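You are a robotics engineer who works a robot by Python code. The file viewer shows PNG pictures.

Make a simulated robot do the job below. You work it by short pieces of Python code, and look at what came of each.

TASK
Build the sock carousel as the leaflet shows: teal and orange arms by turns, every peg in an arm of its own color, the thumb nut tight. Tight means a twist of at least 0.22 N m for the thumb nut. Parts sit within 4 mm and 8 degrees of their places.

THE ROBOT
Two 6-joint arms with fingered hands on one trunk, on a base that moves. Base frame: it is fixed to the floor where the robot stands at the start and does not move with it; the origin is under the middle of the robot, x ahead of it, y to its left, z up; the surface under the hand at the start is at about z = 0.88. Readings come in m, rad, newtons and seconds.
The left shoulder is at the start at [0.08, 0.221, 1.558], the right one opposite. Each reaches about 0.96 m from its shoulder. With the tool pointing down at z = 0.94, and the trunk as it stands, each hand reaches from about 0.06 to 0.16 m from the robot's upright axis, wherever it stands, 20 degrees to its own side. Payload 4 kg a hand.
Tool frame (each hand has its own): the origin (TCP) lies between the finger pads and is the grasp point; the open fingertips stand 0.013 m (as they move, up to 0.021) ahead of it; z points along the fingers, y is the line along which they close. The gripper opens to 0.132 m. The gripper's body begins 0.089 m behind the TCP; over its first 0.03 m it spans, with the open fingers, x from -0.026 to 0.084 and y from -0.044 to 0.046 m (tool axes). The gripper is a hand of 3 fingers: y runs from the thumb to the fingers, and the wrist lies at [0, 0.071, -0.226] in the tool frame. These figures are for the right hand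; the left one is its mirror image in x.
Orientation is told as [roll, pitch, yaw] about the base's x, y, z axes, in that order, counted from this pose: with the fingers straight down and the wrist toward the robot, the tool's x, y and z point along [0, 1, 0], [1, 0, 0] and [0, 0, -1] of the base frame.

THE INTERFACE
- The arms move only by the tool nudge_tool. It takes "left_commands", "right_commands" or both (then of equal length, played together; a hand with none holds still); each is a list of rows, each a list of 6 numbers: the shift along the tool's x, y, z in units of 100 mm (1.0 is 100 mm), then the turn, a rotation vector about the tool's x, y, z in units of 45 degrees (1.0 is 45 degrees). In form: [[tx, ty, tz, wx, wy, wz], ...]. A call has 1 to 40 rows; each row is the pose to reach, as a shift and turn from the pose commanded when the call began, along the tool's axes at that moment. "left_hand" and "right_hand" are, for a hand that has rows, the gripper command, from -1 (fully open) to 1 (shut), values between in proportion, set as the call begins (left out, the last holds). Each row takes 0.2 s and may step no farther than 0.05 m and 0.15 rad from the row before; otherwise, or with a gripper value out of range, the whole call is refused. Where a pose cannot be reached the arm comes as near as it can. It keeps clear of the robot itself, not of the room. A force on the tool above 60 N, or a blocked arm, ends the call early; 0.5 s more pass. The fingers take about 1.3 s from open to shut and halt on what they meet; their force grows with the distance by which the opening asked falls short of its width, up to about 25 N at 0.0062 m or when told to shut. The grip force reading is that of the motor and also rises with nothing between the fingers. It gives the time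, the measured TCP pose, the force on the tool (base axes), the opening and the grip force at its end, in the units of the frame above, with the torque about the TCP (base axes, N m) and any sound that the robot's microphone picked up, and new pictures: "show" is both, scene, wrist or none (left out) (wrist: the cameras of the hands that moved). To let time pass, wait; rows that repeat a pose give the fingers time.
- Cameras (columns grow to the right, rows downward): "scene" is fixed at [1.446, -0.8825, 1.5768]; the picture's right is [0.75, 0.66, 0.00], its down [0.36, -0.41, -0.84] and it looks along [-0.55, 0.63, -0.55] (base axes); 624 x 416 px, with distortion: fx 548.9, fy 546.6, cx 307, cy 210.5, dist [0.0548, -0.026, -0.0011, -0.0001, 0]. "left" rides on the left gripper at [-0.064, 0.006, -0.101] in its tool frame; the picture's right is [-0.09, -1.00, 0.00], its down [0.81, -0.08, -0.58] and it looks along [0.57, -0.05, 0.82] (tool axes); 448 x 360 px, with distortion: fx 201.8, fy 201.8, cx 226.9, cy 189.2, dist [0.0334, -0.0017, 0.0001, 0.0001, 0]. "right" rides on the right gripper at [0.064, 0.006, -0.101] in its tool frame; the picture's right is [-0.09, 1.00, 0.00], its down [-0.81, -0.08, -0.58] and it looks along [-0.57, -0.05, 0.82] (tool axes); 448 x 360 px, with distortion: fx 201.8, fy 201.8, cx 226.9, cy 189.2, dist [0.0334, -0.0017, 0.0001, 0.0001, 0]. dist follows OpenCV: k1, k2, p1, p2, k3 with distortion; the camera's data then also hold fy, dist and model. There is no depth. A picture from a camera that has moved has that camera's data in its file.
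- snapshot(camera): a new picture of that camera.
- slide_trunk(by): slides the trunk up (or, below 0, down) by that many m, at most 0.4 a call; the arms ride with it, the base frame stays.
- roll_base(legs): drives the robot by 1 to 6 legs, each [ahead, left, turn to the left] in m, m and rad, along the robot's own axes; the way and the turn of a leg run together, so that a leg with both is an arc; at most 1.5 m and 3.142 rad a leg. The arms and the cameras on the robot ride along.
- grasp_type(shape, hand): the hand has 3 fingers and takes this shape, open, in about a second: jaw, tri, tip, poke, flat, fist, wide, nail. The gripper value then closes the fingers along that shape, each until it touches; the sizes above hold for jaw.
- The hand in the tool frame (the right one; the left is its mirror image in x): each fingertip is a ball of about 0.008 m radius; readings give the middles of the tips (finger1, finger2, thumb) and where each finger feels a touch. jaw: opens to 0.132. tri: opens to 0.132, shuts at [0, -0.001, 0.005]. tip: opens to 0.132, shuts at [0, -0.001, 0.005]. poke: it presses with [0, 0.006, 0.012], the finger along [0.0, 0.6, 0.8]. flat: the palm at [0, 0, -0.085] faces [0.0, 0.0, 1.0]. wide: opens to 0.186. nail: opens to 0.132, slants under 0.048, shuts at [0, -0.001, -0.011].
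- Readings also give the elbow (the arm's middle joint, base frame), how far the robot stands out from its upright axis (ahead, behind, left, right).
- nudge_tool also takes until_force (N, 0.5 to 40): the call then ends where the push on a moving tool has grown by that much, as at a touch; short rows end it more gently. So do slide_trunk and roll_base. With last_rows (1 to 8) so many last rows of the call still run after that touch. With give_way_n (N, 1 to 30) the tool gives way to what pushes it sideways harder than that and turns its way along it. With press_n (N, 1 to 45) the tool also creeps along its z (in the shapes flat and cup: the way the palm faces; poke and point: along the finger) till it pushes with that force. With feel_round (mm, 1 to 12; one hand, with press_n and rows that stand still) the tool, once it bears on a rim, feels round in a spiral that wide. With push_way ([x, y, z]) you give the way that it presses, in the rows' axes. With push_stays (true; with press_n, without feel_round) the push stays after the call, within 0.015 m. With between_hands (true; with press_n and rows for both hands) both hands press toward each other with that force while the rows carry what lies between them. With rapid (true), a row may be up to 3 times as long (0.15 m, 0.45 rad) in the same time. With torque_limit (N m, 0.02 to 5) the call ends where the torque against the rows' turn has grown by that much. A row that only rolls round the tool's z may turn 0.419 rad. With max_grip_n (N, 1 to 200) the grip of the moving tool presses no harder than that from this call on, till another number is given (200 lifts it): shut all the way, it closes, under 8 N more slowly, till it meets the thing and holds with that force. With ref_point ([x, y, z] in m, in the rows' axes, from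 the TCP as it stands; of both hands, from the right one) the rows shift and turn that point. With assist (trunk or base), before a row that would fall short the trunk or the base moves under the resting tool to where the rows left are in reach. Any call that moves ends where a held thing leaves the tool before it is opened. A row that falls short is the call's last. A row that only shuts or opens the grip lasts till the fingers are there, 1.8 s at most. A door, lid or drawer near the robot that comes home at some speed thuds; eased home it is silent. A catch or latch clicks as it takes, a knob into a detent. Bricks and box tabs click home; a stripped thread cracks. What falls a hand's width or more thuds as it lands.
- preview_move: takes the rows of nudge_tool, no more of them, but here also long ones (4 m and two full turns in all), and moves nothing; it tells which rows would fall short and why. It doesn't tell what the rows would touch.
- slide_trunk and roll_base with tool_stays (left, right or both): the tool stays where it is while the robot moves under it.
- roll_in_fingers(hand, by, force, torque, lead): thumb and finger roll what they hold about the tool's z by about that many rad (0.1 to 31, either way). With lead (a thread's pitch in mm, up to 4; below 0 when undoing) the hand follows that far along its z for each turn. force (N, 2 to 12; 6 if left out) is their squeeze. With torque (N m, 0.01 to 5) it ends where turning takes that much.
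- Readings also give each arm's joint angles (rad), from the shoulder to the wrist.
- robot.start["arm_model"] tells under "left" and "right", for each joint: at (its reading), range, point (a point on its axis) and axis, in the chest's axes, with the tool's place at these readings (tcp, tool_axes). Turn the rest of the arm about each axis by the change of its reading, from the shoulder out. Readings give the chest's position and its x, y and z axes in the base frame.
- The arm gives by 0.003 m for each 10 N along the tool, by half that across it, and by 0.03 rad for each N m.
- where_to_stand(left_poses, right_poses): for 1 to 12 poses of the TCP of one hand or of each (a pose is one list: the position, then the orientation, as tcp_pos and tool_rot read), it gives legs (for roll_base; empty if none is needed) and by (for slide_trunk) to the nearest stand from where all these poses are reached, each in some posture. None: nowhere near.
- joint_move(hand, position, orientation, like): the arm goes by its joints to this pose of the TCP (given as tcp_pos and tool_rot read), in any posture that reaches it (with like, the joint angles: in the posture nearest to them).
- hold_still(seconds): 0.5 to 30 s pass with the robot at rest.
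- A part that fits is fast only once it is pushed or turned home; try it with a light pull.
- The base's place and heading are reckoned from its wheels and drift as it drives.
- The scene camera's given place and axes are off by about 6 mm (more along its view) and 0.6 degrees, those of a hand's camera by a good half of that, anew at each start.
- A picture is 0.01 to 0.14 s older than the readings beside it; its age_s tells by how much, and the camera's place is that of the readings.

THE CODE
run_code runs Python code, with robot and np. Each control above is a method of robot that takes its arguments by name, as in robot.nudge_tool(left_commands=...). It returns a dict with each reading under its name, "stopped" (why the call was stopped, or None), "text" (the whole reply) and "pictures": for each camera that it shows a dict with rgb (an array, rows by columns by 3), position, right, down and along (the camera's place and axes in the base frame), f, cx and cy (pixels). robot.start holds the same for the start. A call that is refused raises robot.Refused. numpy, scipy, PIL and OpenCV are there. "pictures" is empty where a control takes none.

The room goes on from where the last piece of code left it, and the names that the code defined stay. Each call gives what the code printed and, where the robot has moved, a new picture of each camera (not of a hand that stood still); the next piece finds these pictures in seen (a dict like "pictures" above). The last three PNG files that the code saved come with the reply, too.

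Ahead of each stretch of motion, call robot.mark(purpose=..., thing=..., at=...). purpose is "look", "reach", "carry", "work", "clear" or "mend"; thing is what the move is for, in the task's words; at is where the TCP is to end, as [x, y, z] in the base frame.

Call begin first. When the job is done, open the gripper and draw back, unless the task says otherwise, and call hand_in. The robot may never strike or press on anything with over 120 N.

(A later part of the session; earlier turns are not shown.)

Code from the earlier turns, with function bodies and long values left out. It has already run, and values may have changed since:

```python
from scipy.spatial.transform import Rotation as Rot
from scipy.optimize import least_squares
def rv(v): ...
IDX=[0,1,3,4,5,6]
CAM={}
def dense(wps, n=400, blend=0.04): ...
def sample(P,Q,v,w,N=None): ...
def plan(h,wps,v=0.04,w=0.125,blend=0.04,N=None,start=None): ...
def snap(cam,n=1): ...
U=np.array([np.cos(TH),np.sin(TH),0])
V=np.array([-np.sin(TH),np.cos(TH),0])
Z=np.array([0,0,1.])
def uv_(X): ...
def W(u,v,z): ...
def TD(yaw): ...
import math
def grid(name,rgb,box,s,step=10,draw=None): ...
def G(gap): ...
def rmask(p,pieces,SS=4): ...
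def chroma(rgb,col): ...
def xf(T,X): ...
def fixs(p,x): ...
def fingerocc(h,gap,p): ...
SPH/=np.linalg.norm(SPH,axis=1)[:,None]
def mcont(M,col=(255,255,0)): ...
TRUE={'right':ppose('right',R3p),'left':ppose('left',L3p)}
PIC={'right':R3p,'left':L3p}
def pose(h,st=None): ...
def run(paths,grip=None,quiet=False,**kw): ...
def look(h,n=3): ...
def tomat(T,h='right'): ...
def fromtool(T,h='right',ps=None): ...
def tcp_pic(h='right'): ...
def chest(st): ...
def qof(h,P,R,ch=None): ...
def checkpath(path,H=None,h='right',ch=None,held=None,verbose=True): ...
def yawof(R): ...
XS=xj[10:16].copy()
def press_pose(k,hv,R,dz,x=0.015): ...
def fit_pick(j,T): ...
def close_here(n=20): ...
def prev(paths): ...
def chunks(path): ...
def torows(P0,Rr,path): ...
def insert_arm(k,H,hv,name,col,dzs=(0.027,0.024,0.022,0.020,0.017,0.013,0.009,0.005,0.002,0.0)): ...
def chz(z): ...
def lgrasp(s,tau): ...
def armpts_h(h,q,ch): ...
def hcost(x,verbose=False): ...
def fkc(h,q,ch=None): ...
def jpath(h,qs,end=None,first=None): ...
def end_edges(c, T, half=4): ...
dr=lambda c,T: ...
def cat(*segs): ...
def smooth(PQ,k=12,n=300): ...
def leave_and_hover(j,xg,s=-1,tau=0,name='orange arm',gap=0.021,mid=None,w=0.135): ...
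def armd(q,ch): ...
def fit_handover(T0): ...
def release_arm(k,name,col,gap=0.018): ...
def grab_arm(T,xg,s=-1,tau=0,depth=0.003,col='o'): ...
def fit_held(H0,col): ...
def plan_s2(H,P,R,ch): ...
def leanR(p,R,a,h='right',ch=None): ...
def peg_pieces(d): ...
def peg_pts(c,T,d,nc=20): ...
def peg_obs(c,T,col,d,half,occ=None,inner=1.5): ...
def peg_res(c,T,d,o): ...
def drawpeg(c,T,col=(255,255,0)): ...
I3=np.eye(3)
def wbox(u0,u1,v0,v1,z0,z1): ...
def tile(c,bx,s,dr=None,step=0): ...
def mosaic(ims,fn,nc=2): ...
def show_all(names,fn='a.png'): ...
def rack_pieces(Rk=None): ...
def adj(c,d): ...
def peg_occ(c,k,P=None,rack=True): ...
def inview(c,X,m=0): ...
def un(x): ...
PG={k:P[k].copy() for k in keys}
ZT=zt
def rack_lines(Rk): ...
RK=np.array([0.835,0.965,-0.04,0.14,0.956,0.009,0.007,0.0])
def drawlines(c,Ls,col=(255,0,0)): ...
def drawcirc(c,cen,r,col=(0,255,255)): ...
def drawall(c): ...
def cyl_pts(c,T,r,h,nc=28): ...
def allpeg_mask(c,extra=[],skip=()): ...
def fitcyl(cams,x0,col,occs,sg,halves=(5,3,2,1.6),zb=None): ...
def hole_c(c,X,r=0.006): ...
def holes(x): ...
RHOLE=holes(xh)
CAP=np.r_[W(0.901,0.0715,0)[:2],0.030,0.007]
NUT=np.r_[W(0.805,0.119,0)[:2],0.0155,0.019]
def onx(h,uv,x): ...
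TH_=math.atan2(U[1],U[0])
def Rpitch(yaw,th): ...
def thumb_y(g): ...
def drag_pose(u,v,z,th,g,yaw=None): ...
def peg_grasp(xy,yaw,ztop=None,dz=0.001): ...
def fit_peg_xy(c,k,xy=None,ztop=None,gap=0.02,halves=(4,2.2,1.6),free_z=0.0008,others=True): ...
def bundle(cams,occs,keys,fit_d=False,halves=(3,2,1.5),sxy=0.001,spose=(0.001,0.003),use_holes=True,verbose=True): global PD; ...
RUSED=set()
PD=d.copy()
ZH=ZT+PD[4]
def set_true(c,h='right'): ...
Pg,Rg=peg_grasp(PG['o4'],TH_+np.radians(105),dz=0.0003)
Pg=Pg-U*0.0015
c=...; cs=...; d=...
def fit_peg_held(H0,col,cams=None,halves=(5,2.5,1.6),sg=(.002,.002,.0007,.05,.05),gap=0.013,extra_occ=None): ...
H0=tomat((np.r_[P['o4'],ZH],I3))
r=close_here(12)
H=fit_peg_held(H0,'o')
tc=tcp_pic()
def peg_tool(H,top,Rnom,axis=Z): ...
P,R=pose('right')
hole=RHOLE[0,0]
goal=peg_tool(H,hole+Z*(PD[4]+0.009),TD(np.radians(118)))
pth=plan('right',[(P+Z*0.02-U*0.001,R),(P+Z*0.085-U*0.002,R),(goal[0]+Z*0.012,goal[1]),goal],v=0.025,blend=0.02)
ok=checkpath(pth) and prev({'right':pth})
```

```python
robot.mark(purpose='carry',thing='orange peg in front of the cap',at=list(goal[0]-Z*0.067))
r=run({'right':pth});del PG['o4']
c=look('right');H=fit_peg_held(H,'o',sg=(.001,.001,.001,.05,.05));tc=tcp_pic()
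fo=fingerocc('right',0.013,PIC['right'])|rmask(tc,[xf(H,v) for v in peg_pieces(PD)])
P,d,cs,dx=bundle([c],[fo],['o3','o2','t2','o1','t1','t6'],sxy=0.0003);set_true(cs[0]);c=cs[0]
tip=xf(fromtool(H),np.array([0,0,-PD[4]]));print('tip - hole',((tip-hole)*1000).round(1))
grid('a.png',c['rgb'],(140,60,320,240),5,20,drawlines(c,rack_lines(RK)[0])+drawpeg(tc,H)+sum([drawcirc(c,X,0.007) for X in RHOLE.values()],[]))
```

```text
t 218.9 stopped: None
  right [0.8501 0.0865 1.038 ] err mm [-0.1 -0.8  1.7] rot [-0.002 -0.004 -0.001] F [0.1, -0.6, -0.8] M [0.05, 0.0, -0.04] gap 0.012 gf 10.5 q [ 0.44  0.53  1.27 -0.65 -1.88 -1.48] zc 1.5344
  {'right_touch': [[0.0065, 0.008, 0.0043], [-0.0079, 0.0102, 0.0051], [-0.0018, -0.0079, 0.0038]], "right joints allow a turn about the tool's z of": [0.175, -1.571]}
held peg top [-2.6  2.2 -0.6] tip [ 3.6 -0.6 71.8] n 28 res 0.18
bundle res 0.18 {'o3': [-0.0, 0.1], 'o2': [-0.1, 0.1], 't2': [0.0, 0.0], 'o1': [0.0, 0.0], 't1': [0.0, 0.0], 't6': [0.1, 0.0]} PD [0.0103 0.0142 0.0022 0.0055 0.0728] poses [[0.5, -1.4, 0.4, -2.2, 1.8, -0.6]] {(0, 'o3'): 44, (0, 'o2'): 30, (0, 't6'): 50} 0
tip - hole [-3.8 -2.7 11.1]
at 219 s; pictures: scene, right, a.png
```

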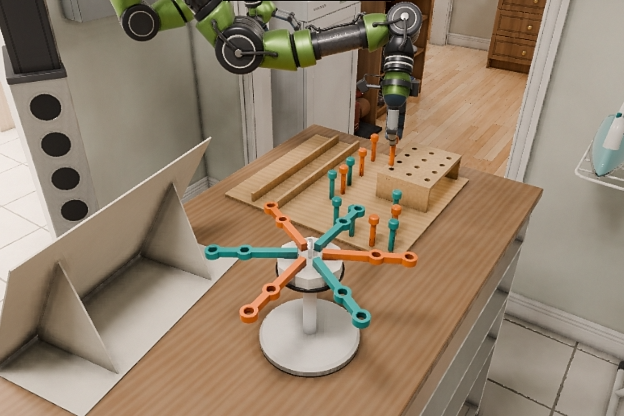

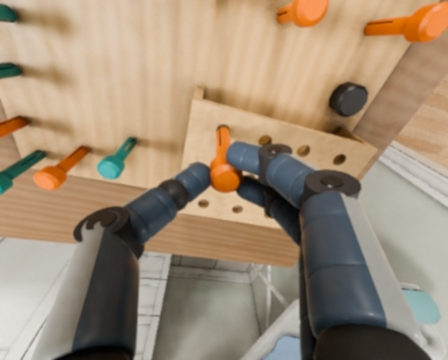

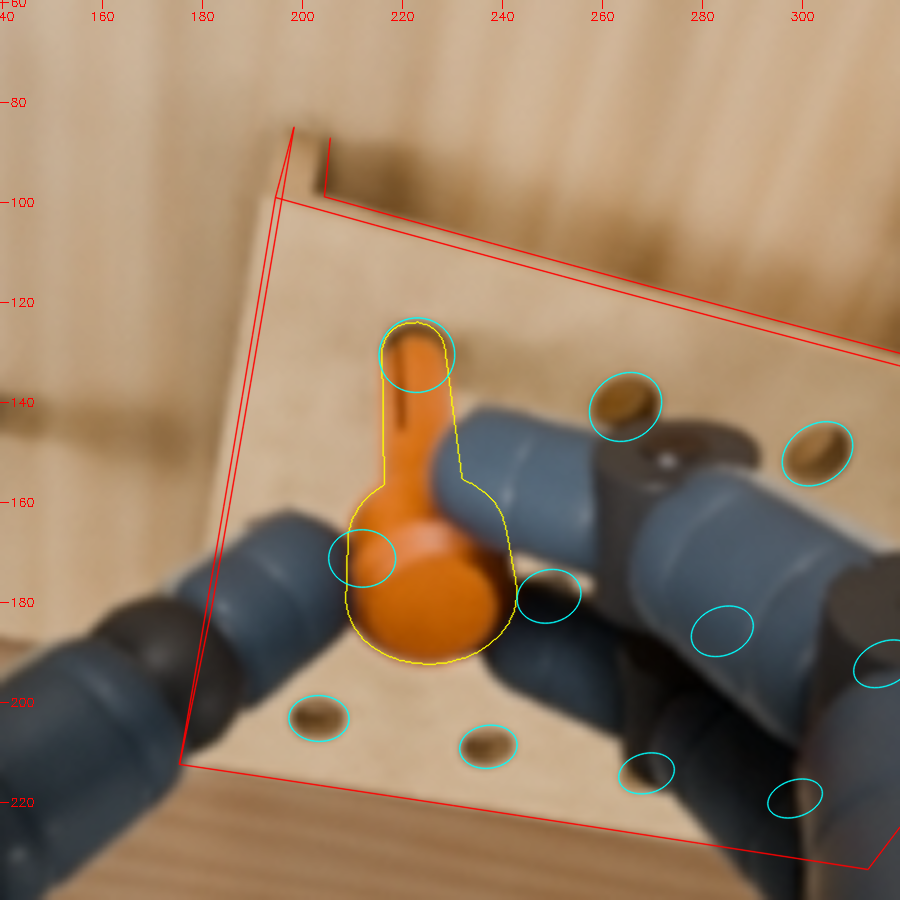

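```python
_chroma0=chroma
def chroma(rgb,col):
    if col=='O':
        f=rgb.astype(np.float32);return np.clip(((f[...,0]-f[...,2])-55)/70,-0.6,1.6)
    return _chroma0(rgb,col)
print(tc['rgb'][118:134,222])
H=fit_peg_held(H,'O',sg=(.001,.001,.0005,.05,.05),halves=(3,2,1.5))
tip=xf(fromtool(H),np.array([0,0,-PD[4]]));print('tip - hole',((tip-hole)*1000).round(1))
sp=fixs(snap('scene',4),XS)
mosaic([tile(c,(190,105,260,200),9,drawpeg(tc,H)+sum([drawcirc(c,X,0.0065) for X in RHOLE.values()],[]),10),tile(sp,(370,125,420,185),14,drawpeg(sp,fromtool(H))+drawcirc(sp,hole,0.0065),10)],'a.png')
```

```text
[[200 170 139]
 [200 171 141]
 [201 172 142]
 [202 172 143]
 [202 173 143]
 [188 158 127]
 [152 119  85]
 [122  81  42]
 [131  79  30]
 [166  98  37]
 [195 113  40]
 [206 116  36]
 [210 117  36]
 [213 119  38]
 [214 119  40]
 [214 119  41]]
held peg top [-2.2  2.2 -0.5] tip [ 1.  -0.8 72.1] n 24 res 0.10
tip - hole [-1.4 -1.7 10.9]
at 219 s; pictures: a.png
```

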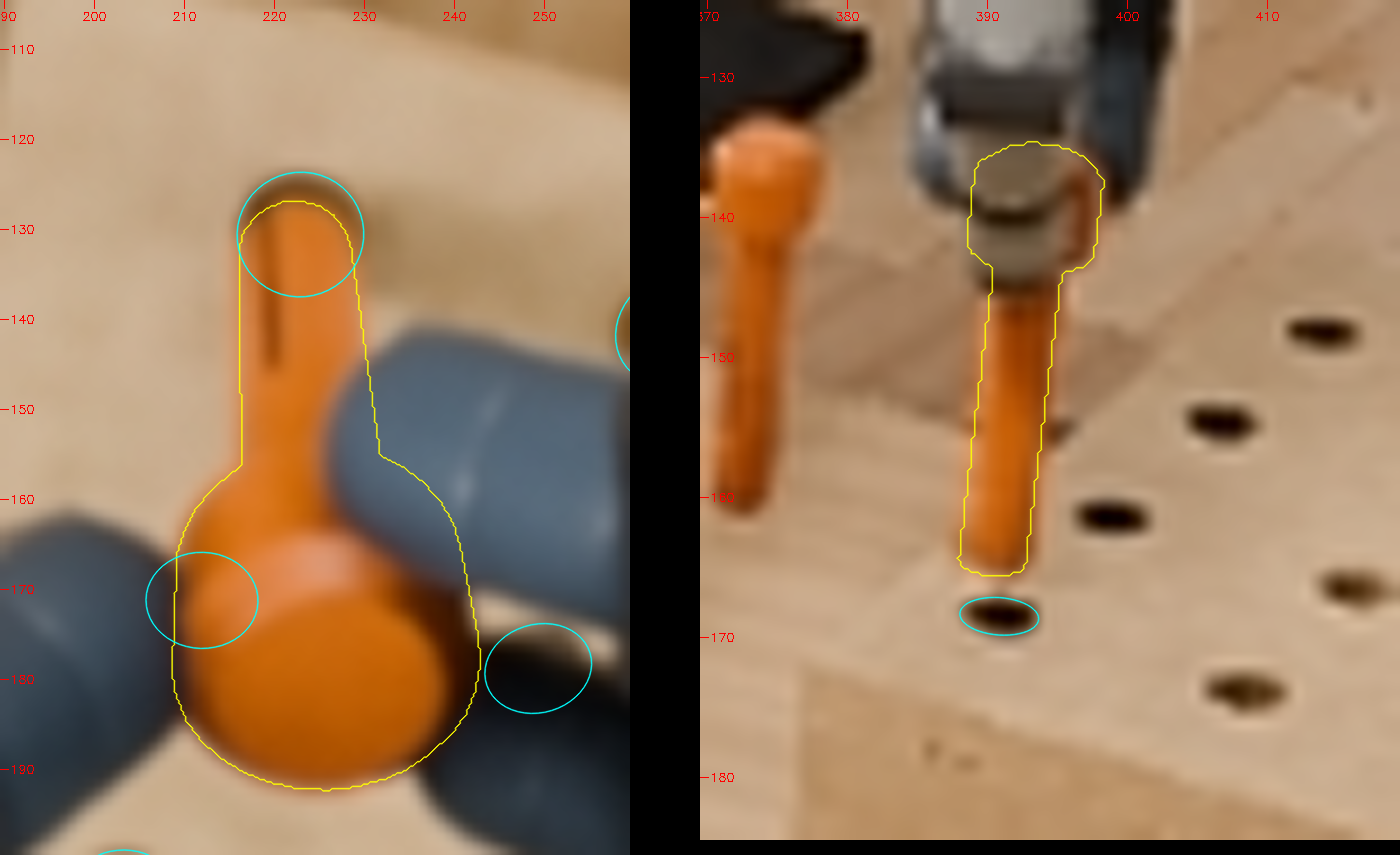

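```python
def meas_rack(H):
    c=look('right');H=fit_peg_held(H,'O',sg=(.0007,.0007,.0005,.03,.03),halves=(3,2,1.5));tc=tcp_pic()
    fo=fingerocc('right',0.013,PIC['right'])|rmask(tc,[xf(H,v) for v in peg_pieces(PD)])
    P,d,cs,dx=bundle([c],[fo],['o3','o2','t2','o1','t1','t6'],sxy=0.0003,verbose=False);set_true(cs[0]);c=cs[0]
    tip=xf(fromtool(H),np.array([0,0,-PD[4]]));print('tip - hole',((tip-hole)*1000).round(1),'axis',fromtool(H)[1][:,2].round(3))
    sp=fixs(snap('scene',4),XS)
    mosaic([tile(c,(190,105,260,200),8,drawpeg(tc,H)+sum([drawcirc(c,X,0.0065) for X in RHOLE.values()],[]),10),tile(sp,(370,125,420,185),12,drawpeg(sp,fromtool(H))+drawcirc(sp,hole,0.0065),10)],'a.png')
    return H
R=pose('right')[1]
r=run({'right':[peg_tool(H,hole+Z*(PD[4]+dz),R) for dz in(0.007,0.004,0.003)]},until_force=2)
H=meas_rack(H)
```

```text
t 220.0 stopped: None
  right [0.8501 0.0873 1.03  ] err mm [ 0.2  0.2 -0.3] rot [ 0.006  0.002 -0.002] F [0.2, 0.3, 0.8] M [-0.02, -0.02, -0.02] gap 0.012 gf 10.2 q [ 0.43  0.52  1.26 -0.67 -1.86 -1.46] zc 1.5344
  {'right_touch': [[0.0072, 0.0086, 0.0051], [-0.0085, 0.0101, 0.0048], [-0.0007, -0.0079, 0.0035]], "right joints allow a turn about the tool's z of": [0.175, -1.571]}
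held peg top [-2.2  2.4 -0.6] tip [ 1.6 -0.8 72. ] n 26 res 0.16
tip - hole [-0.6 -0.2  3. ] axis [0.012 0.001 1.   ]
at 220 s; pictures: scene, right, a.png
```

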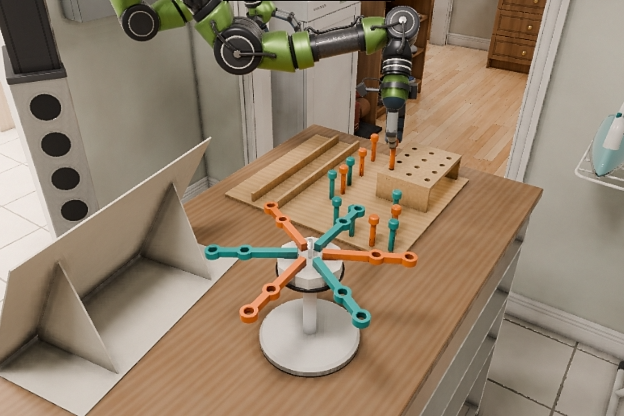

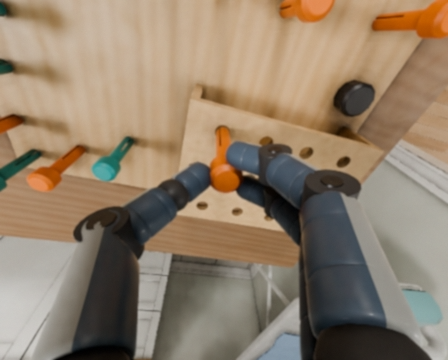

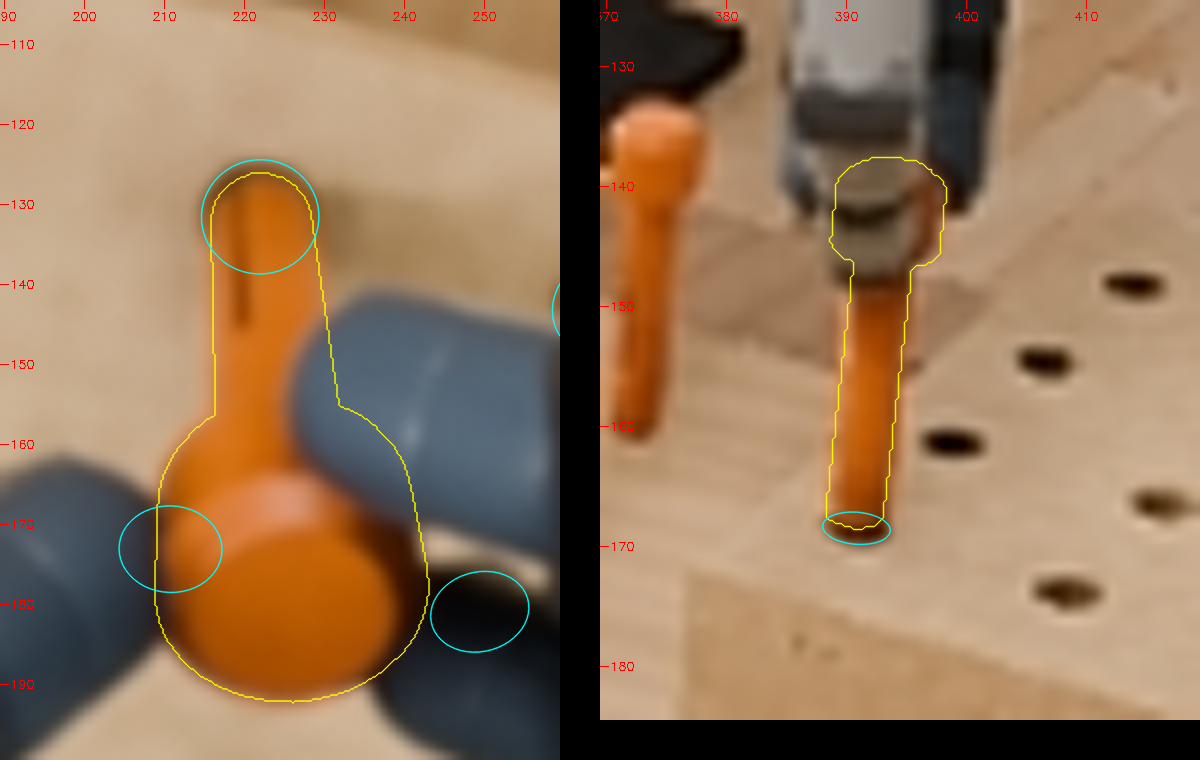

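```python
R=pose('right')[1];Ls=PD[4]-PD[1]
dzs=[0.001,-0.002,-0.006,-0.011]+list(np.linspace(-0.016,-Ls+0.003,9))
r=run({'right':[peg_tool(H,hole+Z*(PD[4]+dz),R) for dz in dzs]},until_force=2.5)
print('head above plate',(fromtool(H)[0][2]-PD[1]-hole[2])*1000)
```

```text
t 223.1 stopped: None
  right [0.8512 0.0881 0.9721] err mm [1.2 1.2 0.4] rot [-0.    -0.003  0.   ] F [0.5, -0.9, 0.5] M [-0.03, 0.01, 0.0] gap 0.0119 gf 9.9 q [ 0.42  0.51  1.09 -0.65 -1.72 -1.34] zc 1.5344
  {'right_touch': [[0.0068, 0.0083, 0.0051], [-0.0079, 0.0107, 0.0052], [-0.0011, -0.0077, 0.0039]], "right joints allow a turn about the tool's z of": [0.698, -1.571]}
head above plate 3.36028103938224
at 223 s; pictures: scene, right
```

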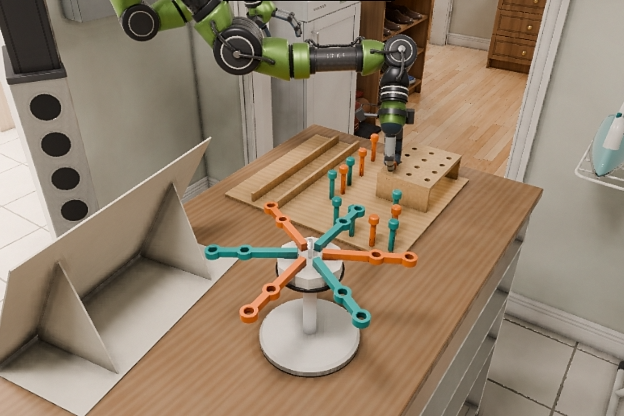

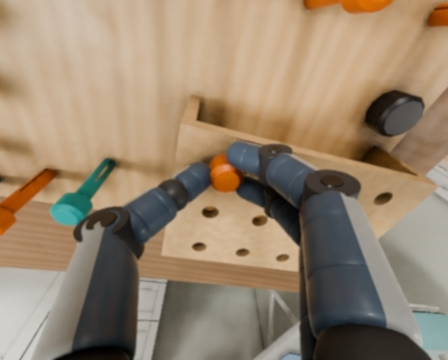

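```python
P,R=pose('right');GD=0.066
robot.mark(purpose='clear',thing='orange peg in front of the cap',at=list(P+Z*0.04))
r=run({'right':[(P,R)]*2},grip={'right':G(GD)});print(r['right_fingertips'])
RUSED.add((0,0));PARK={'o4':np.r_[hole[:2],hole[2]+PD[1]]}
c=look('right');RPg=c
grid('a.png',c['rgb'],(0,100,448,360),3,20,drawpeg(c,(PARK['o4'],I3)))
```

```text
t 224.7 stopped: None
  right [0.851  0.0876 0.972 ] err mm [-0.2 -0.5 -0.1] rot [-0. -0.  0.] F [-0.5, 1.0, -0.1] M [0.0, 0.01, 0.0] gap 0.0657 gf 0.1 q [ 0.42  0.51  1.1  -0.65 -1.72 -1.35] zc 1.5344
  {'left_mean force': [0.18, -0.07, 0.04], 'right_mean force': [-0.1, -0.05, -0.07], "right joints allow a turn about the tool's z of": [0.698, -1.571]}
[[0.0123, 0.0412, 0.0057], [-0.0127, 0.0409, 0.0051], [-0.0002, -0.0421, 0.0042]]
at 225 s; pictures: scene, right, a.png
```

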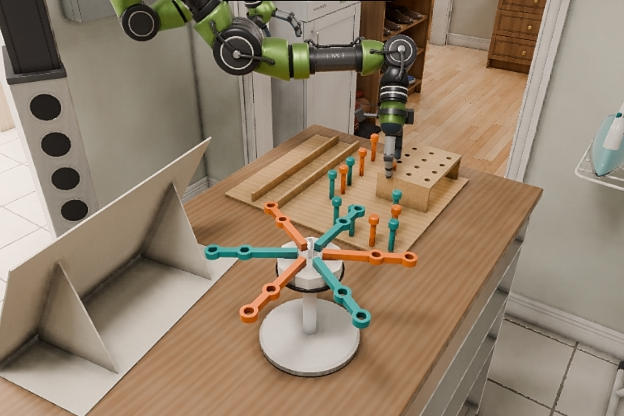

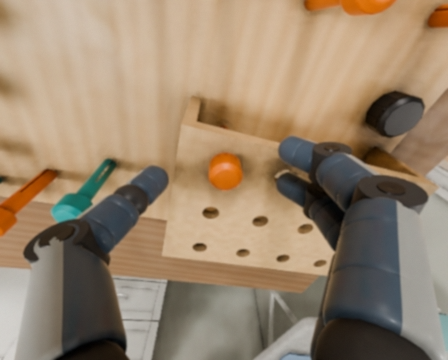

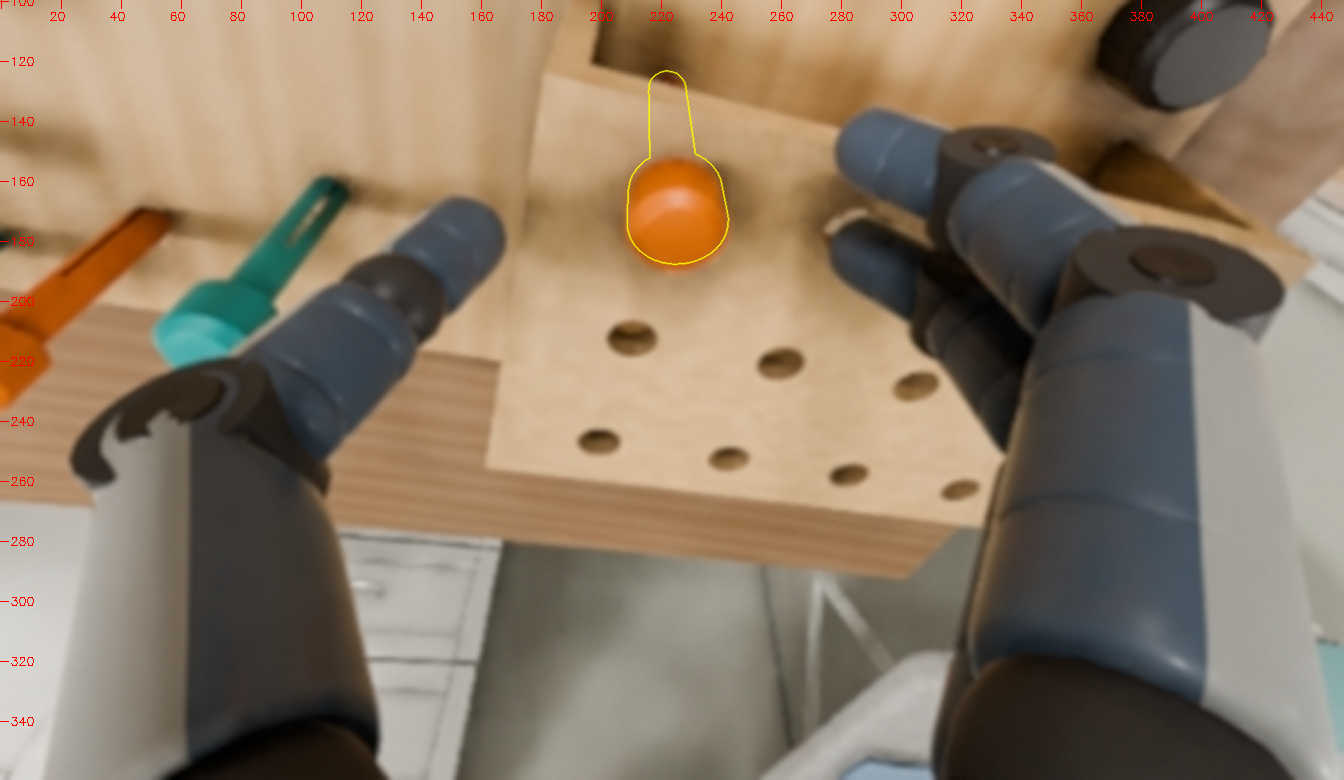

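```python
for nm,uv,x in [('thumb tip',(152.5,179),0),('thumb DIP',(130,201),0),('thumb PIP face',(60,235),0.0115),('thumb prox low',(72,355),0),('f1 tip',(292.5,151),0.012),('f1 DIP',(332,151),0.021),('f1 PIP',(390,188),0.0235),('f1 prox low',(378,340),0.012)]:
    print(nm,(onx('right',uv,x)*1000).round(1))
def hand_joints(g):
    B=np.array([-0.031,-0.089]);T=np.array([thumb_y(g),0.0043]);L1,L2=0.049,0.055;d=T-B;D_=np.linalg.norm(d);a=math.acos(np.clip((D_*D_+L1*L1-L2*L2)/(2*D_*L1),-1,1));an=math.atan2(d[0],d[1])-a
    K=B+L1*np.array([math.sin(an),math.cos(an)])
    th=[(0,*B,0.0145),(0,*K,0.0125),(0,*(K+(T-K)*0.6),0.0102),(0,*T,0.009)]
    t=np.interp
    gs=[0.019,0.066,0.132];f=[(0.029,-0.092,0.0135),(t(g,gs,[.0425,.0513,.0544]),t(g,gs,[-.046,-.0495,-.053]),0.0118),(t(g,gs,[.0323,.0515,.0685]),t(g,gs,[-.0135,-.015,-.019]),0.0095),(g/2+0.008,0.005,0.0077)]
    return [np.array(th)]+[np.array([(x,*p) for p in f]) for x in(0.012,-0.012)]
def hand_spheres(g):
    S=[];lab=[]
    for nm,J in zip(('thumb','f1','f2'),hand_joints(g)):
        for i,(a,b) in enumerate(zip(J[:-1],J[1:])):
            for s in np.linspace(0,1,8):S.append(a+(b-a)*s);lab.append(nm+str(i))
        a=J[-1,:3]-J[-2,:3];a/=np.linalg.norm(a);dr=np.array([0,a[2],-a[1]])*(-1 if nm=='thumb' else 1);r_=J[-1,3]
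        for ang in(0.45,1.25):
            for sx in(-1,1):S.append(np.r_[J[-1,:3]+(r_+0.001)*(a*math.cos(ang)+dr*math.sin(ang))+[sx*r_*0.55,0,0],0.0004]);lab.append(nm+'nail')
    for z in(-0.108,-0.12,-0.135):
        for y in(-0.015,0,0.015):S.append([0,y,z,0.031]);lab.append('palm')
    S[-9:-6]=[[0,y,-0.112,0.029] for y in(-0.015,0,0.015)]
    for s in np.linspace(0,1,5):S.append([0,0.015+0.056*s,-0.15-0.076*s,0.034+0.012*s]);lab.append('wrist')
    S+=[[0.068,0.006,-0.108,0.021],[0.045,0.006,-0.125,0.012],[-0.038,0.003,-0.112,0.015],[-0.038,0.003,-0.128,0.015]];lab+=['cam','cam','box','box']
    return np.array(S,float),lab
def drawhand(c,ps,g):
    S,lab=hand_spheres(g);return mcont(rmask(c,[xf(ps,SPH*s[3]+s[:3]) for s in S]))
for J in hand_joints(GD):print((J*1000).round(1))
sp=fixs(snap('scene',4),XS);tc=tcp_pic()
S,lab=hand_spheres(GD)
grid('a.png',tc['rgb'],(0,100,448,360),3,20,mcont(rmask(tc,[SPH*s[3]+s[:3] for s,l in zip(S,lab) if l[0] in 'tf'])))
grid('b.png',sp['rgb'],(330,20,460,200),6,20,drawhand(sp,pose('right'),GD))
```

```text
thumb tip [ -0.  -42.9   4.9]
thumb DIP [  0.  -48.6 -16.1]
thumb PIP face [ 11.5 -56.6 -49.1]
thumb prox low [ -0.  -37.4 -81. ]
f1 tip [12.  40.3  2.3]
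f1 DIP [ 21.   50.3 -19.6]
f1 PIP [ 23.5  52.9 -51.4]
f1 prox low [ 12.   33.6 -84.3]
[[  0.  -31.  -89.   14.5]
 [  0.  -58.4 -48.4  12.5]
 [  0.  -48.8 -16.8  10.2]
 [  0.  -42.5   4.3   9. ]]
[[ 12.   29.  -92.   13.5]
 [ 12.   51.3 -49.5  11.8]
 [ 12.   51.5 -15.    9.5]
 [ 12.   41.    5.    7.7]]
[[-12.   29.  -92.   13.5]
 [-12.   51.3 -49.5  11.8]
 [-12.   51.5 -15.    9.5]
 [-12.   41.    5.    7.7]]
at 225 s; pictures: a.png, b.png
```

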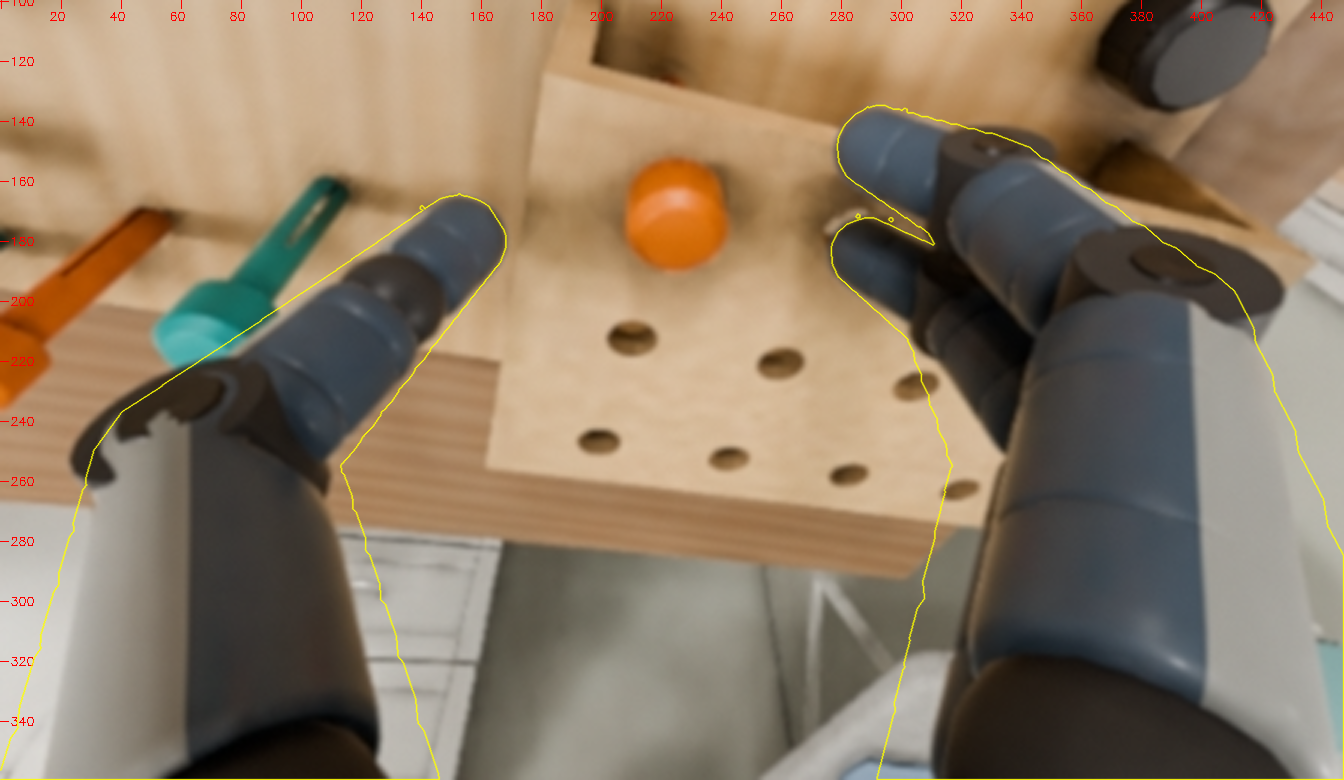

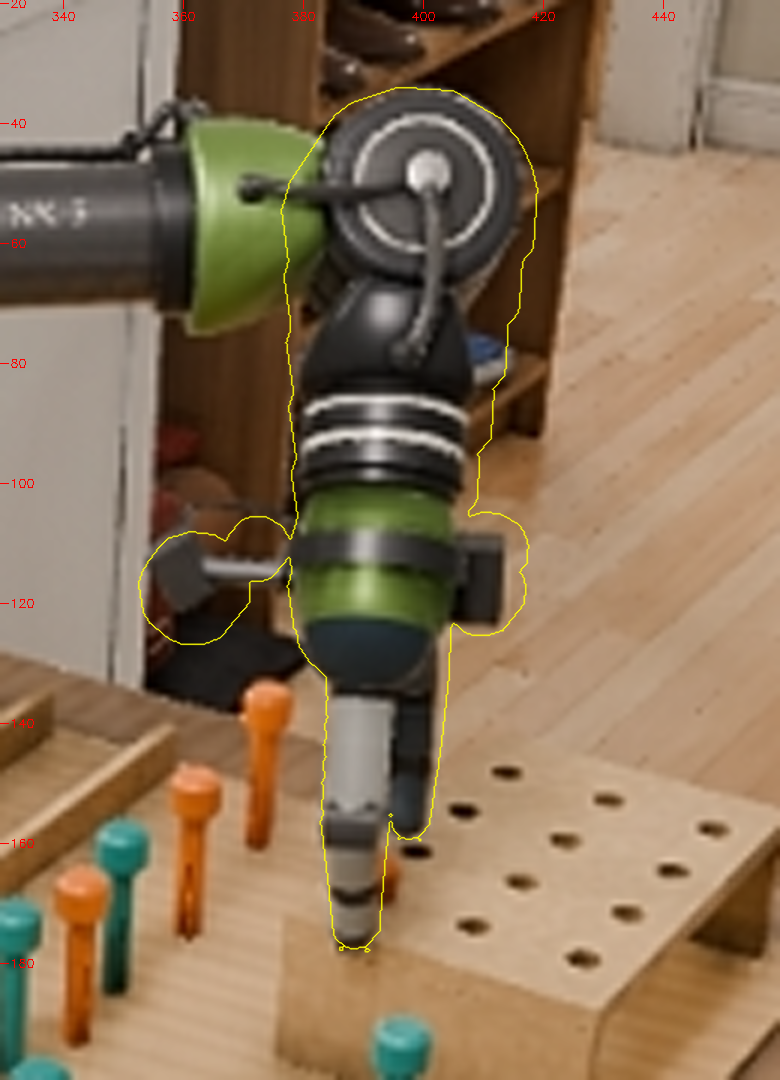

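```python
def sd_box(p,lo,hi):
    lo,hi=np.array(lo),np.array(hi);q=np.maximum(lo-p,p-hi);return np.linalg.norm(np.maximum(q,0),axis=1)+np.minimum(q.max(1),0)
def sd_cyl(p,c,r,z0,z1):
    q=np.c_[np.hypot(p[:,0]-c[0],p[:,1]-c[1])-r,np.maximum(z0-p[:,2],p[:,2]-z1)];return np.linalg.norm(np.maximum(q,0),axis=1)+np.minimum(q.max(1),0)
def obstacles(X,skip=()):
    p=np.c_[X@U,X@V,X[:,2]];D={}
    D['plate']=sd_box(p,[0.8345,-0.048,0.945],[0.966,0.14,0.9558]);D['wall']=np.minimum(sd_box(p,[0.8345,-0.048,0.88],[0.966,-0.039,0.95]),sd_box(p,[0.8345,0.131,0.88],[0.966,0.14,0.95]))
    D['tray']=X[:,2]-ZT;D['rails']=sd_box(p,[0.60,-0.23,0.88],[0.70,0.15,0.913])
    for k,xy in PG.items():D[k]=np.minimum(sd_cyl(X,xy,PD[0],ZH-PD[1],ZH),sd_cyl(X,xy,PD[3],ZT,ZH))
    for k,t in PARK.items():D['park'+k]=np.minimum(sd_cyl(X,t,PD[0],t[2]-PD[1],t[2]),sd_cyl(X,t,PD[3],t[2]-PD[4],t[2]))
    if NUT is not None:D['nut']=sd_cyl(X,NUT,NUT[2],ZT,ZT+NUT[3])
    if CAP is not None:D['cap']=sd_cyl(X,CAP,CAP[2],ZT,ZT+CAP[3])
    return {k:v for k,v in D.items() if k not in skip}
_HS={}
def clear(ps,g,skip=(),n=3,fn=None):
    if g not in _HS:_HS[g]=hand_spheres(g)
    S,lab=_HS[g];D=(fn or obstacles)(xf(ps,S[:,:3]),skip);o=[]
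    for k,d in D.items():d=d-S[:,3];i=d.argmin();o.append((round(float(d[i])*1000,1),k,lab[i]))
    return sorted(o)[:n]
ZC=ZT+CAP[3]
for u in (0.895,0.885,0.88,0.87,0.86,0.84,0.82,0.80,0.78):
    for th in (45,50,55,60,65,70,75,80):
        ps=drag_pose(u,0.061,ZC+0.0105,np.radians(th),GD)
        cl_=clear(ps,GD,skip=('cap',))
        if cl_[0][0]>2:print(u,th,cl_)
```

```text
0.895 75 [(3.3, 'tray', 'thumb0'), (3.9, 'o2', 'palm'), (7.1, 'plate', 'thumb0')]
0.885 65 [(4.8, 'plate', 'thumb0'), (7.3, 'tray', 'thumbnail'), (14.0, 'o2', 'palm')]
0.885 70 [(7.2, 'o2', 'palm'), (7.4, 'tray', 'thumbnail'), (9.8, 'plate', 'thumb0')]
0.885 75 [(3.2, 'o2', 'palm'), (3.3, 'tray', 'thumb0'), (4.6, 'o3', 'palm')]
0.88 60 [(4.6, 'plate', 'thumb0'), (7.1, 'tray', 'thumbnail'), (20.2, 'o2', 'palm')]
0.88 65 [(7.3, 'tray', 'thumbnail'), (9.1, 'plate', 'thumb0'), (12.7, 'o2', 'palm')]
0.88 70 [(6.7, 'o2', 'palm'), (7.4, 'tray', 'thumbnail'), (8.5, 'o3', 'palm')]
0.88 75 [(3.2, 'o2', 'palm'), (3.3, 'tray', 'thumb0'), (3.6, 'o3', 'palm')]
0.87 50 [(5.9, 'plate', 'thumb0'), (7.1, 'tray', 'thumbnail'), (32.8, 'o2', 'palm')]
0.87 55 [(7.1, 'tray', 'thumbnail'), (9.6, 'plate', 'thumb0'), (24.5, 'o2', 'palm')]
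0.87 60 [(7.1, 'tray', 'thumbnail'), (13.6, 'plate', 'thumb0'), (16.7, 'o2', 'palm')]
0.87 65 [(7.3, 'tray', 'thumbnail'), (10.0, 'o2', 'palm'), (13.6, 'o3', 'palm')]
0.87 70 [(4.9, 'o2', 'palm'), (7.0, 'o3', 'palm'), (7.4, 'tray', 'thumbnail')]
0.87 75 [(2.6, 'o2', 'palm'), (3.2, 'o3', 'palm'), (3.3, 'tray', 'thumb0')]
0.86 45 [(3.6, 'plate', 'f12'), (7.2, 'tray', 'thumbnail'), (36.7, 'nut', 'thumb1')]
0.86 50 [(7.1, 'tray', 'thumbnail'), (8.6, 'plate', 'f12'), (29.2, 'o2', 'palm')]
0.86 55 [(7.1, 'tray', 'thumbnail'), (13.1, 'plate', 'f12'), (21.6, 'o2', 'palm')]
0.86 60 [(7.1, 'tray', 'thumbnail'), (14.7, 'o2', 'palm'), (17.0, 'plate', 'f12')]
0.86 65 [(7.3, 'tray', 'thumbnail'), (9.1, 'o2', 'palm'), (10.6, 'o3', 'palm')]
0.86 70 [(5.2, 'o3', 'palm'), (5.3, 'o2', 'palm'), (7.4, 'tray', 'thumbnail')]
0.86 75 [(2.4, 'o3', 'palm'), (3.3, 'tray', 'thumb0'), (3.8, 'o2', 'box')]
0.84 45 [(3.6, 'plate', 'f12'), (7.2, 'tray', 'thumbnail'), (26.7, 'o2', 'thumb0')]
0.84 50 [(7.1, 'tray', 'thumbnail'), (8.6, 'plate', 'f12'), (23.6, 'o2', 'thumb0')]
0.84 55 [(7.1, 'tray', 'thumbnail'), (13.1, 'plate', 'f12'), (18.6, 'o2', 'palm')]
0.84 60 [(7.1, 'tray', 'thumbnail'), (14.1, 'o2', 'palm'), (14.1, 'o3', 'palm')]
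0.84 65 [(7.3, 'tray', 'thumbnail'), (9.2, 'o3', 'palm'), (11.0, 'o2', 'palm')]
0.84 70 [(6.2, 'o3', 'palm'), (7.4, 'tray', 'thumbnail'), (9.8, 'o2', 'palm')]
0.84 75 [(3.3, 'tray', 'thumb0'), (4.1, 'o3', 'cam'), (6.4, 'o2', 'box')]
0.82 45 [(3.6, 'plate', 'f12'), (7.2, 'tray', 'thumbnail'), (20.2, 'o2', 'thumb0')]
0.82 50 [(7.1, 'tray', 'thumbnail'), (8.6, 'plate', 'f12'), (19.4, 'o2', 'thumb0')]
0.82 55 [(7.1, 'tray', 'thumbnail'), (13.1, 'plate', 'f12'), (18.8, 'o3', 'palm')]
0.82 60 [(7.1, 'tray', 'thumbnail'), (15.1, 'o3', 'palm'), (17.0, 'plate', 'f12')]
0.82 65 [(7.3, 'tray', 'thumbnail'), (12.9, 'o3', 'palm'), (19.3, 'o2', 'palm')]
0.82 70 [(7.4, 'tray', 'thumbnail'), (12.5, 'o3', 'palm'), (20.4, 'o2', 'palm')]
0.82 75 [(3.3, 'tray', 'thumb0'), (9.5, 'o3', 'cam'), (20.3, 'o2', 'box')]
0.8 45 [(3.6, 'plate', 'f12'), (7.2, 'tray', 'thumbnail'), (19.6, 'o3', 'thumb0')]
0.8 50 [(7.1, 'tray', 'thumbnail'), (8.6, 'plate', 'f12'), (19.7, 'o3', 'thumb0')]
0.8 55 [(7.1, 'tray', 'thumbnail'), (13.1, 'plate', 'f12'), (20.3, 'o3', 'thumb0')]
0.8 60 [(7.1, 'tray', 'thumbnail'), (17.0, 'plate', 'f12'), (21.3, 'o3', 'thumb0')]
0.8 65 [(7.3, 'tray', 'thumbnail'), (20.4, 'plate', 'f12'), (23.0, 'o3', 'palm')]
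0.8 70 [(7.4, 'tray', 'thumbnail'), (22.0, 'rails', 'thumb0'), (22.2, 'o3', 'cam')]
0.8 75 [(3.3, 'tray', 'thumb0'), (16.0, 'rails', 'thumb0'), (22.3, 'o3', 'cam')]
0.78 45 [(3.6, 'plate', 'f12'), (7.2, 'tray', 'thumbnail'), (23.4, 'o3', 'thumb0')]
0.78 50 [(7.1, 'tray', 'thumbnail'), (8.6, 'plate', 'f12'), (21.6, 'rails', 'thumb0')]
0.78 55 [(7.1, 'tray', 'thumbnail'), (13.9, 'plate', 'f22'), (18.1, 'rails', 'thumb0')]
0.78 60 [(7.1, 'tray', 'thumbnail'), (14.7, 'rails', 'thumb0'), (19.9, 'plate', 'f12')]
0.78 65 [(7.3, 'tray', 'thumbnail'), (10.9, 'rails', 'thumb0'), (26.0, 'plate', 'f12')]
0.78 70 [(6.5, 'rails', 'thumb0'), (7.4, 'tray', 'thumbnail'), (26.9, 'o3', 'thumb1')]
at 225 s; pictures: none, as the robot has not moved
```

```python
TT=np.array([0,thumb_y(GD),0.0043]);VD=0.062
P,R=pose('right');t0_=P+R@TT
pts,_=dense([(p,I3) for p in [t0_,t0_+Z*0.04,W(0.812,0.035,1.015),W(0.812,VD,0.975),W(0.812,VD,0.922),W(0.828,VD,0.915)]],n=160,blend=0.025)
s=np.r_[0,np.cumsum(np.linalg.norm(np.diff(pts,axis=0),axis=1))];print(s[-1])
y0=yawof(R);E0=Rot.from_matrix(TD(y0).T@R).as_rotvec()
sm=lambda t:(lambda t:0.5*t+0.5*t*t*(3-2*t))(np.clip(t,0,1))
ky=sm((s-0.022)/(s[-1]-0.022-0.095));kp=sm((s-0.015)/(s[-1]-0.015-0.075))
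Rs=[rv(np.cross(-Z,U)*np.radians(55)*b)@TD(y0+(TH_-y0)*a)@rv(E0*(1-a)) for a,b in zip(ky,kp)]
Pp=np.array([p-R_@TT for p,R_ in zip(pts,Rs)])
pth=sample(Pp,Rot.from_matrix(Rs),0.025,0.13)
ok=checkpath(pth) and prev({'right':pth});print(ok)
for p in pth:print(uv_(p[0]+p[1]@TT),qof('right',*p)[0][IDX].round(2),clear(p,GD,n=2))
```

```text
0.2566711987555819
rows 23 margin -0.04 D 0.650 leaf(hand) 0.341 leaf(arm) 0.287 elbowz 1.14 dq 0.14 q end [ 0.24  0.32  1.22 -0.19 -1.36  0.84]
False
[ 0.8705 -0.0592  0.9756] [ 0.43  0.52  1.11 -0.65 -1.74 -1.36] [(13.2, 'plate', 'f1nail'), (18.6, 'wall', 'thumbnail')]
[ 0.8704 -0.0591  0.9926] [ 0.42  0.51  1.18 -0.68 -1.78 -1.34] [(28.4, 'plate', 'f1nail'), (30.8, 'parko4', 'f12')]
[ 0.8679 -0.055   1.0031] [ 0.4   0.52  1.18 -0.69 -1.84 -1.22] [(35.7, 'parko4', 'thumb2'), (36.9, 'plate', 'f1nail')]
[ 0.8633 -0.0476  1.0069] [ 0.38  0.53  1.17 -0.69 -1.89 -1.08] [(33.9, 'parko4', 'thumb2'), (40.0, 'plate', 'thumbnail')]
[ 0.8588 -0.0405  1.0077] [ 0.36  0.54  1.15 -0.67 -1.93 -0.94] [(30.4, 'parko4', 'thumbnail'), (40.7, 'plate', 'thumbnail')]
[ 0.8547 -0.0339  1.0083] [ 0.35  0.55  1.13 -0.65 -1.96 -0.8 ] [(28.4, 'parko4', 'thumbnail'), (41.2, 'plate', 'thumbnail')]
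[ 0.8509 -0.0276  1.0089] [ 0.34  0.56  1.13 -0.61 -1.99 -0.65] [(28.0, 'parko4', 'thumbnail'), (41.7, 'plate', 'thumbnail')]
[ 0.8471 -0.0216  1.0095] [ 0.34  0.56  1.13 -0.57 -2.02 -0.51] [(28.5, 'parko4', 'thumbnail'), (42.2, 'plate', 'thumbnail')]
[ 0.8435 -0.0157  1.0101] [ 0.33  0.56  1.14 -0.52 -2.03 -0.37] [(29.2, 'parko4', 'thumbnail'), (42.8, 'plate', 'thumbnail')]
[ 0.8399 -0.0099  1.0107] [ 0.33  0.55  1.17 -0.47 -2.04 -0.24] [(30.6, 'parko4', 'thumbnail'), (43.4, 'plate', 'thumbnail')]
[ 0.8362 -0.004   1.0112] [ 0.32  0.53  1.2  -0.41 -2.04 -0.1 ] [(33.3, 'parko4', 'thumbnail'), (44.1, 'plate', 'thumbnail')]
[0.8326 0.0019 1.0118] [ 0.32  0.51  1.25 -0.36 -2.04  0.03] [(36.4, 'parko4', 'thumbnail'), (44.9, 'plate', 'thumbnail')]
[0.8288 0.0079 1.0124] [ 0.32  0.48  1.3  -0.31 -2.02  0.16] [(39.5, 'parko4', 'thumbnail'), (45.8, 'plate', 'thumbnail')]
[0.8249 0.0142 1.013 ] [ 0.31  0.45  1.35 -0.26 -1.99  0.29] [(43.7, 'parko4', 'thumbnail'), (47.1, 'plate', 'thumbnail')]
[0.8208 0.0208 1.0136] [ 0.3   0.42  1.41 -0.21 -1.95  0.41] [(48.8, 'plate', 'thumbnail'), (48.9, 'parko4', 'thumbnail')]
[0.8166 0.0282 1.0134] [ 0.29  0.38  1.46 -0.17 -1.9   0.53] [(49.8, 'plate', 'thumbnail'), (54.7, 'parko4', 'thumbnail')]
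[0.8133 0.0364 1.0097] [ 0.28  0.34  1.51 -0.15 -1.82  0.64] [(47.7, 'plate', 'thumbnail'), (52.6, 'o2', 'thumb1')]
[0.812  0.0444 1.0011] [ 0.27  0.29  1.53 -0.13 -1.71  0.75] [(40.5, 'plate', 'thumbnail'), (45.1, 'o2', 'thumb1')]
[0.812  0.0573 0.9806] [ 0.22  0.27  1.48 -0.19 -1.57  0.82] [(23.1, 'plate', 'thumbnail'), (31.9, 'o2', 'thumb1')]
[0.812  0.062  0.9569] [ 0.21  0.28  1.4  -0.19 -1.5   0.84] [(13.5, 'plate', 'thumb2'), (23.3, 'o2', 'thumb0')]
[0.8125 0.062  0.9324] [ 0.21  0.28  1.32 -0.2  -1.43  0.85] [(16.3, 'plate', 'thumb2'), (19.9, 'o3', 'thumb0')]
[0.8209 0.062  0.9189] [ 0.23  0.3   1.25 -0.19 -1.38  0.85] [(17.5, 'tray', 'thumbnail'), (19.9, 'o3', 'thumb0')]
[0.828 0.062 0.915] [ 0.24  0.32  1.22 -0.19 -1.36  0.84] [(13.5, 'tray', 'thumbnail'), (19.5, 'plate', 'f12')]
at 225 s; pictures: none, as the robot has not moved
```

```python
kp2=sm((s-0.012)/(s[-1]-0.012-0.10))
Rs=[rv(np.cross(-Z,U)*np.radians(55)*b)@TD(y0+(TH_-y0)*a)@rv(E0*(1-a)) for a,b in zip(ky,kp2)]
Rs=[leanR(p,R_,0.10*math.sin(np.pi*a)) for p,R_,a in zip(pts,Rs,ky)]
Pp=np.array([p-R_@TT for p,R_ in zip(pts,Rs)])
pth=sample(Pp,Rot.from_matrix(Rs),0.025,0.13)
ok=checkpath(pth) and prev({'right':pth});cm=min(clear(p,GD,n=1)[0] for p in pth);print(ok,cm)
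if ok and cm[0]>8:
    robot.mark(purpose='reach',thing='cap',at=list(drag_pose(0.88,VD,0.908,np.radians(64),GD)[0]))
    r=run({'right':pth});c=look('right');RPh=c;sp=fixs(snap('scene',4),XS)
    grid('a.png',c['rgb'],(0,60,340,300),4,20,drawall(c));grid('b.png',sp['rgb'],(290,70,470,220),6,20,drawhand(sp,pose('right'),GD))
```

```text
rows 23 margin 0.06 D 0.649 leaf(hand) 0.340 leaf(arm) 0.287 elbowz 1.14 dq 0.14 q end [ 0.24  0.32  1.22 -0.19 -1.36  0.84]
True (13.2, 'plate', 'f1nail')
t 229.9 stopped: None
  right [0.8337 0.1678 0.9516] err mm [-0.7 -0.1 -0.6] rot [-0.004 -0.003 -0.003] F [0.0, -0.5, -0.5] M [-0.01, -0.02, 0.01] gap 0.0658 gf 0.0 q [ 0.23  0.31  1.23 -0.2  -1.36  0.85] zc 1.5344
  {"right joints allow a turn about the tool's z of": [1.571, -4.189]}
at 230 s; pictures: scene, right, a.png, b.png
```

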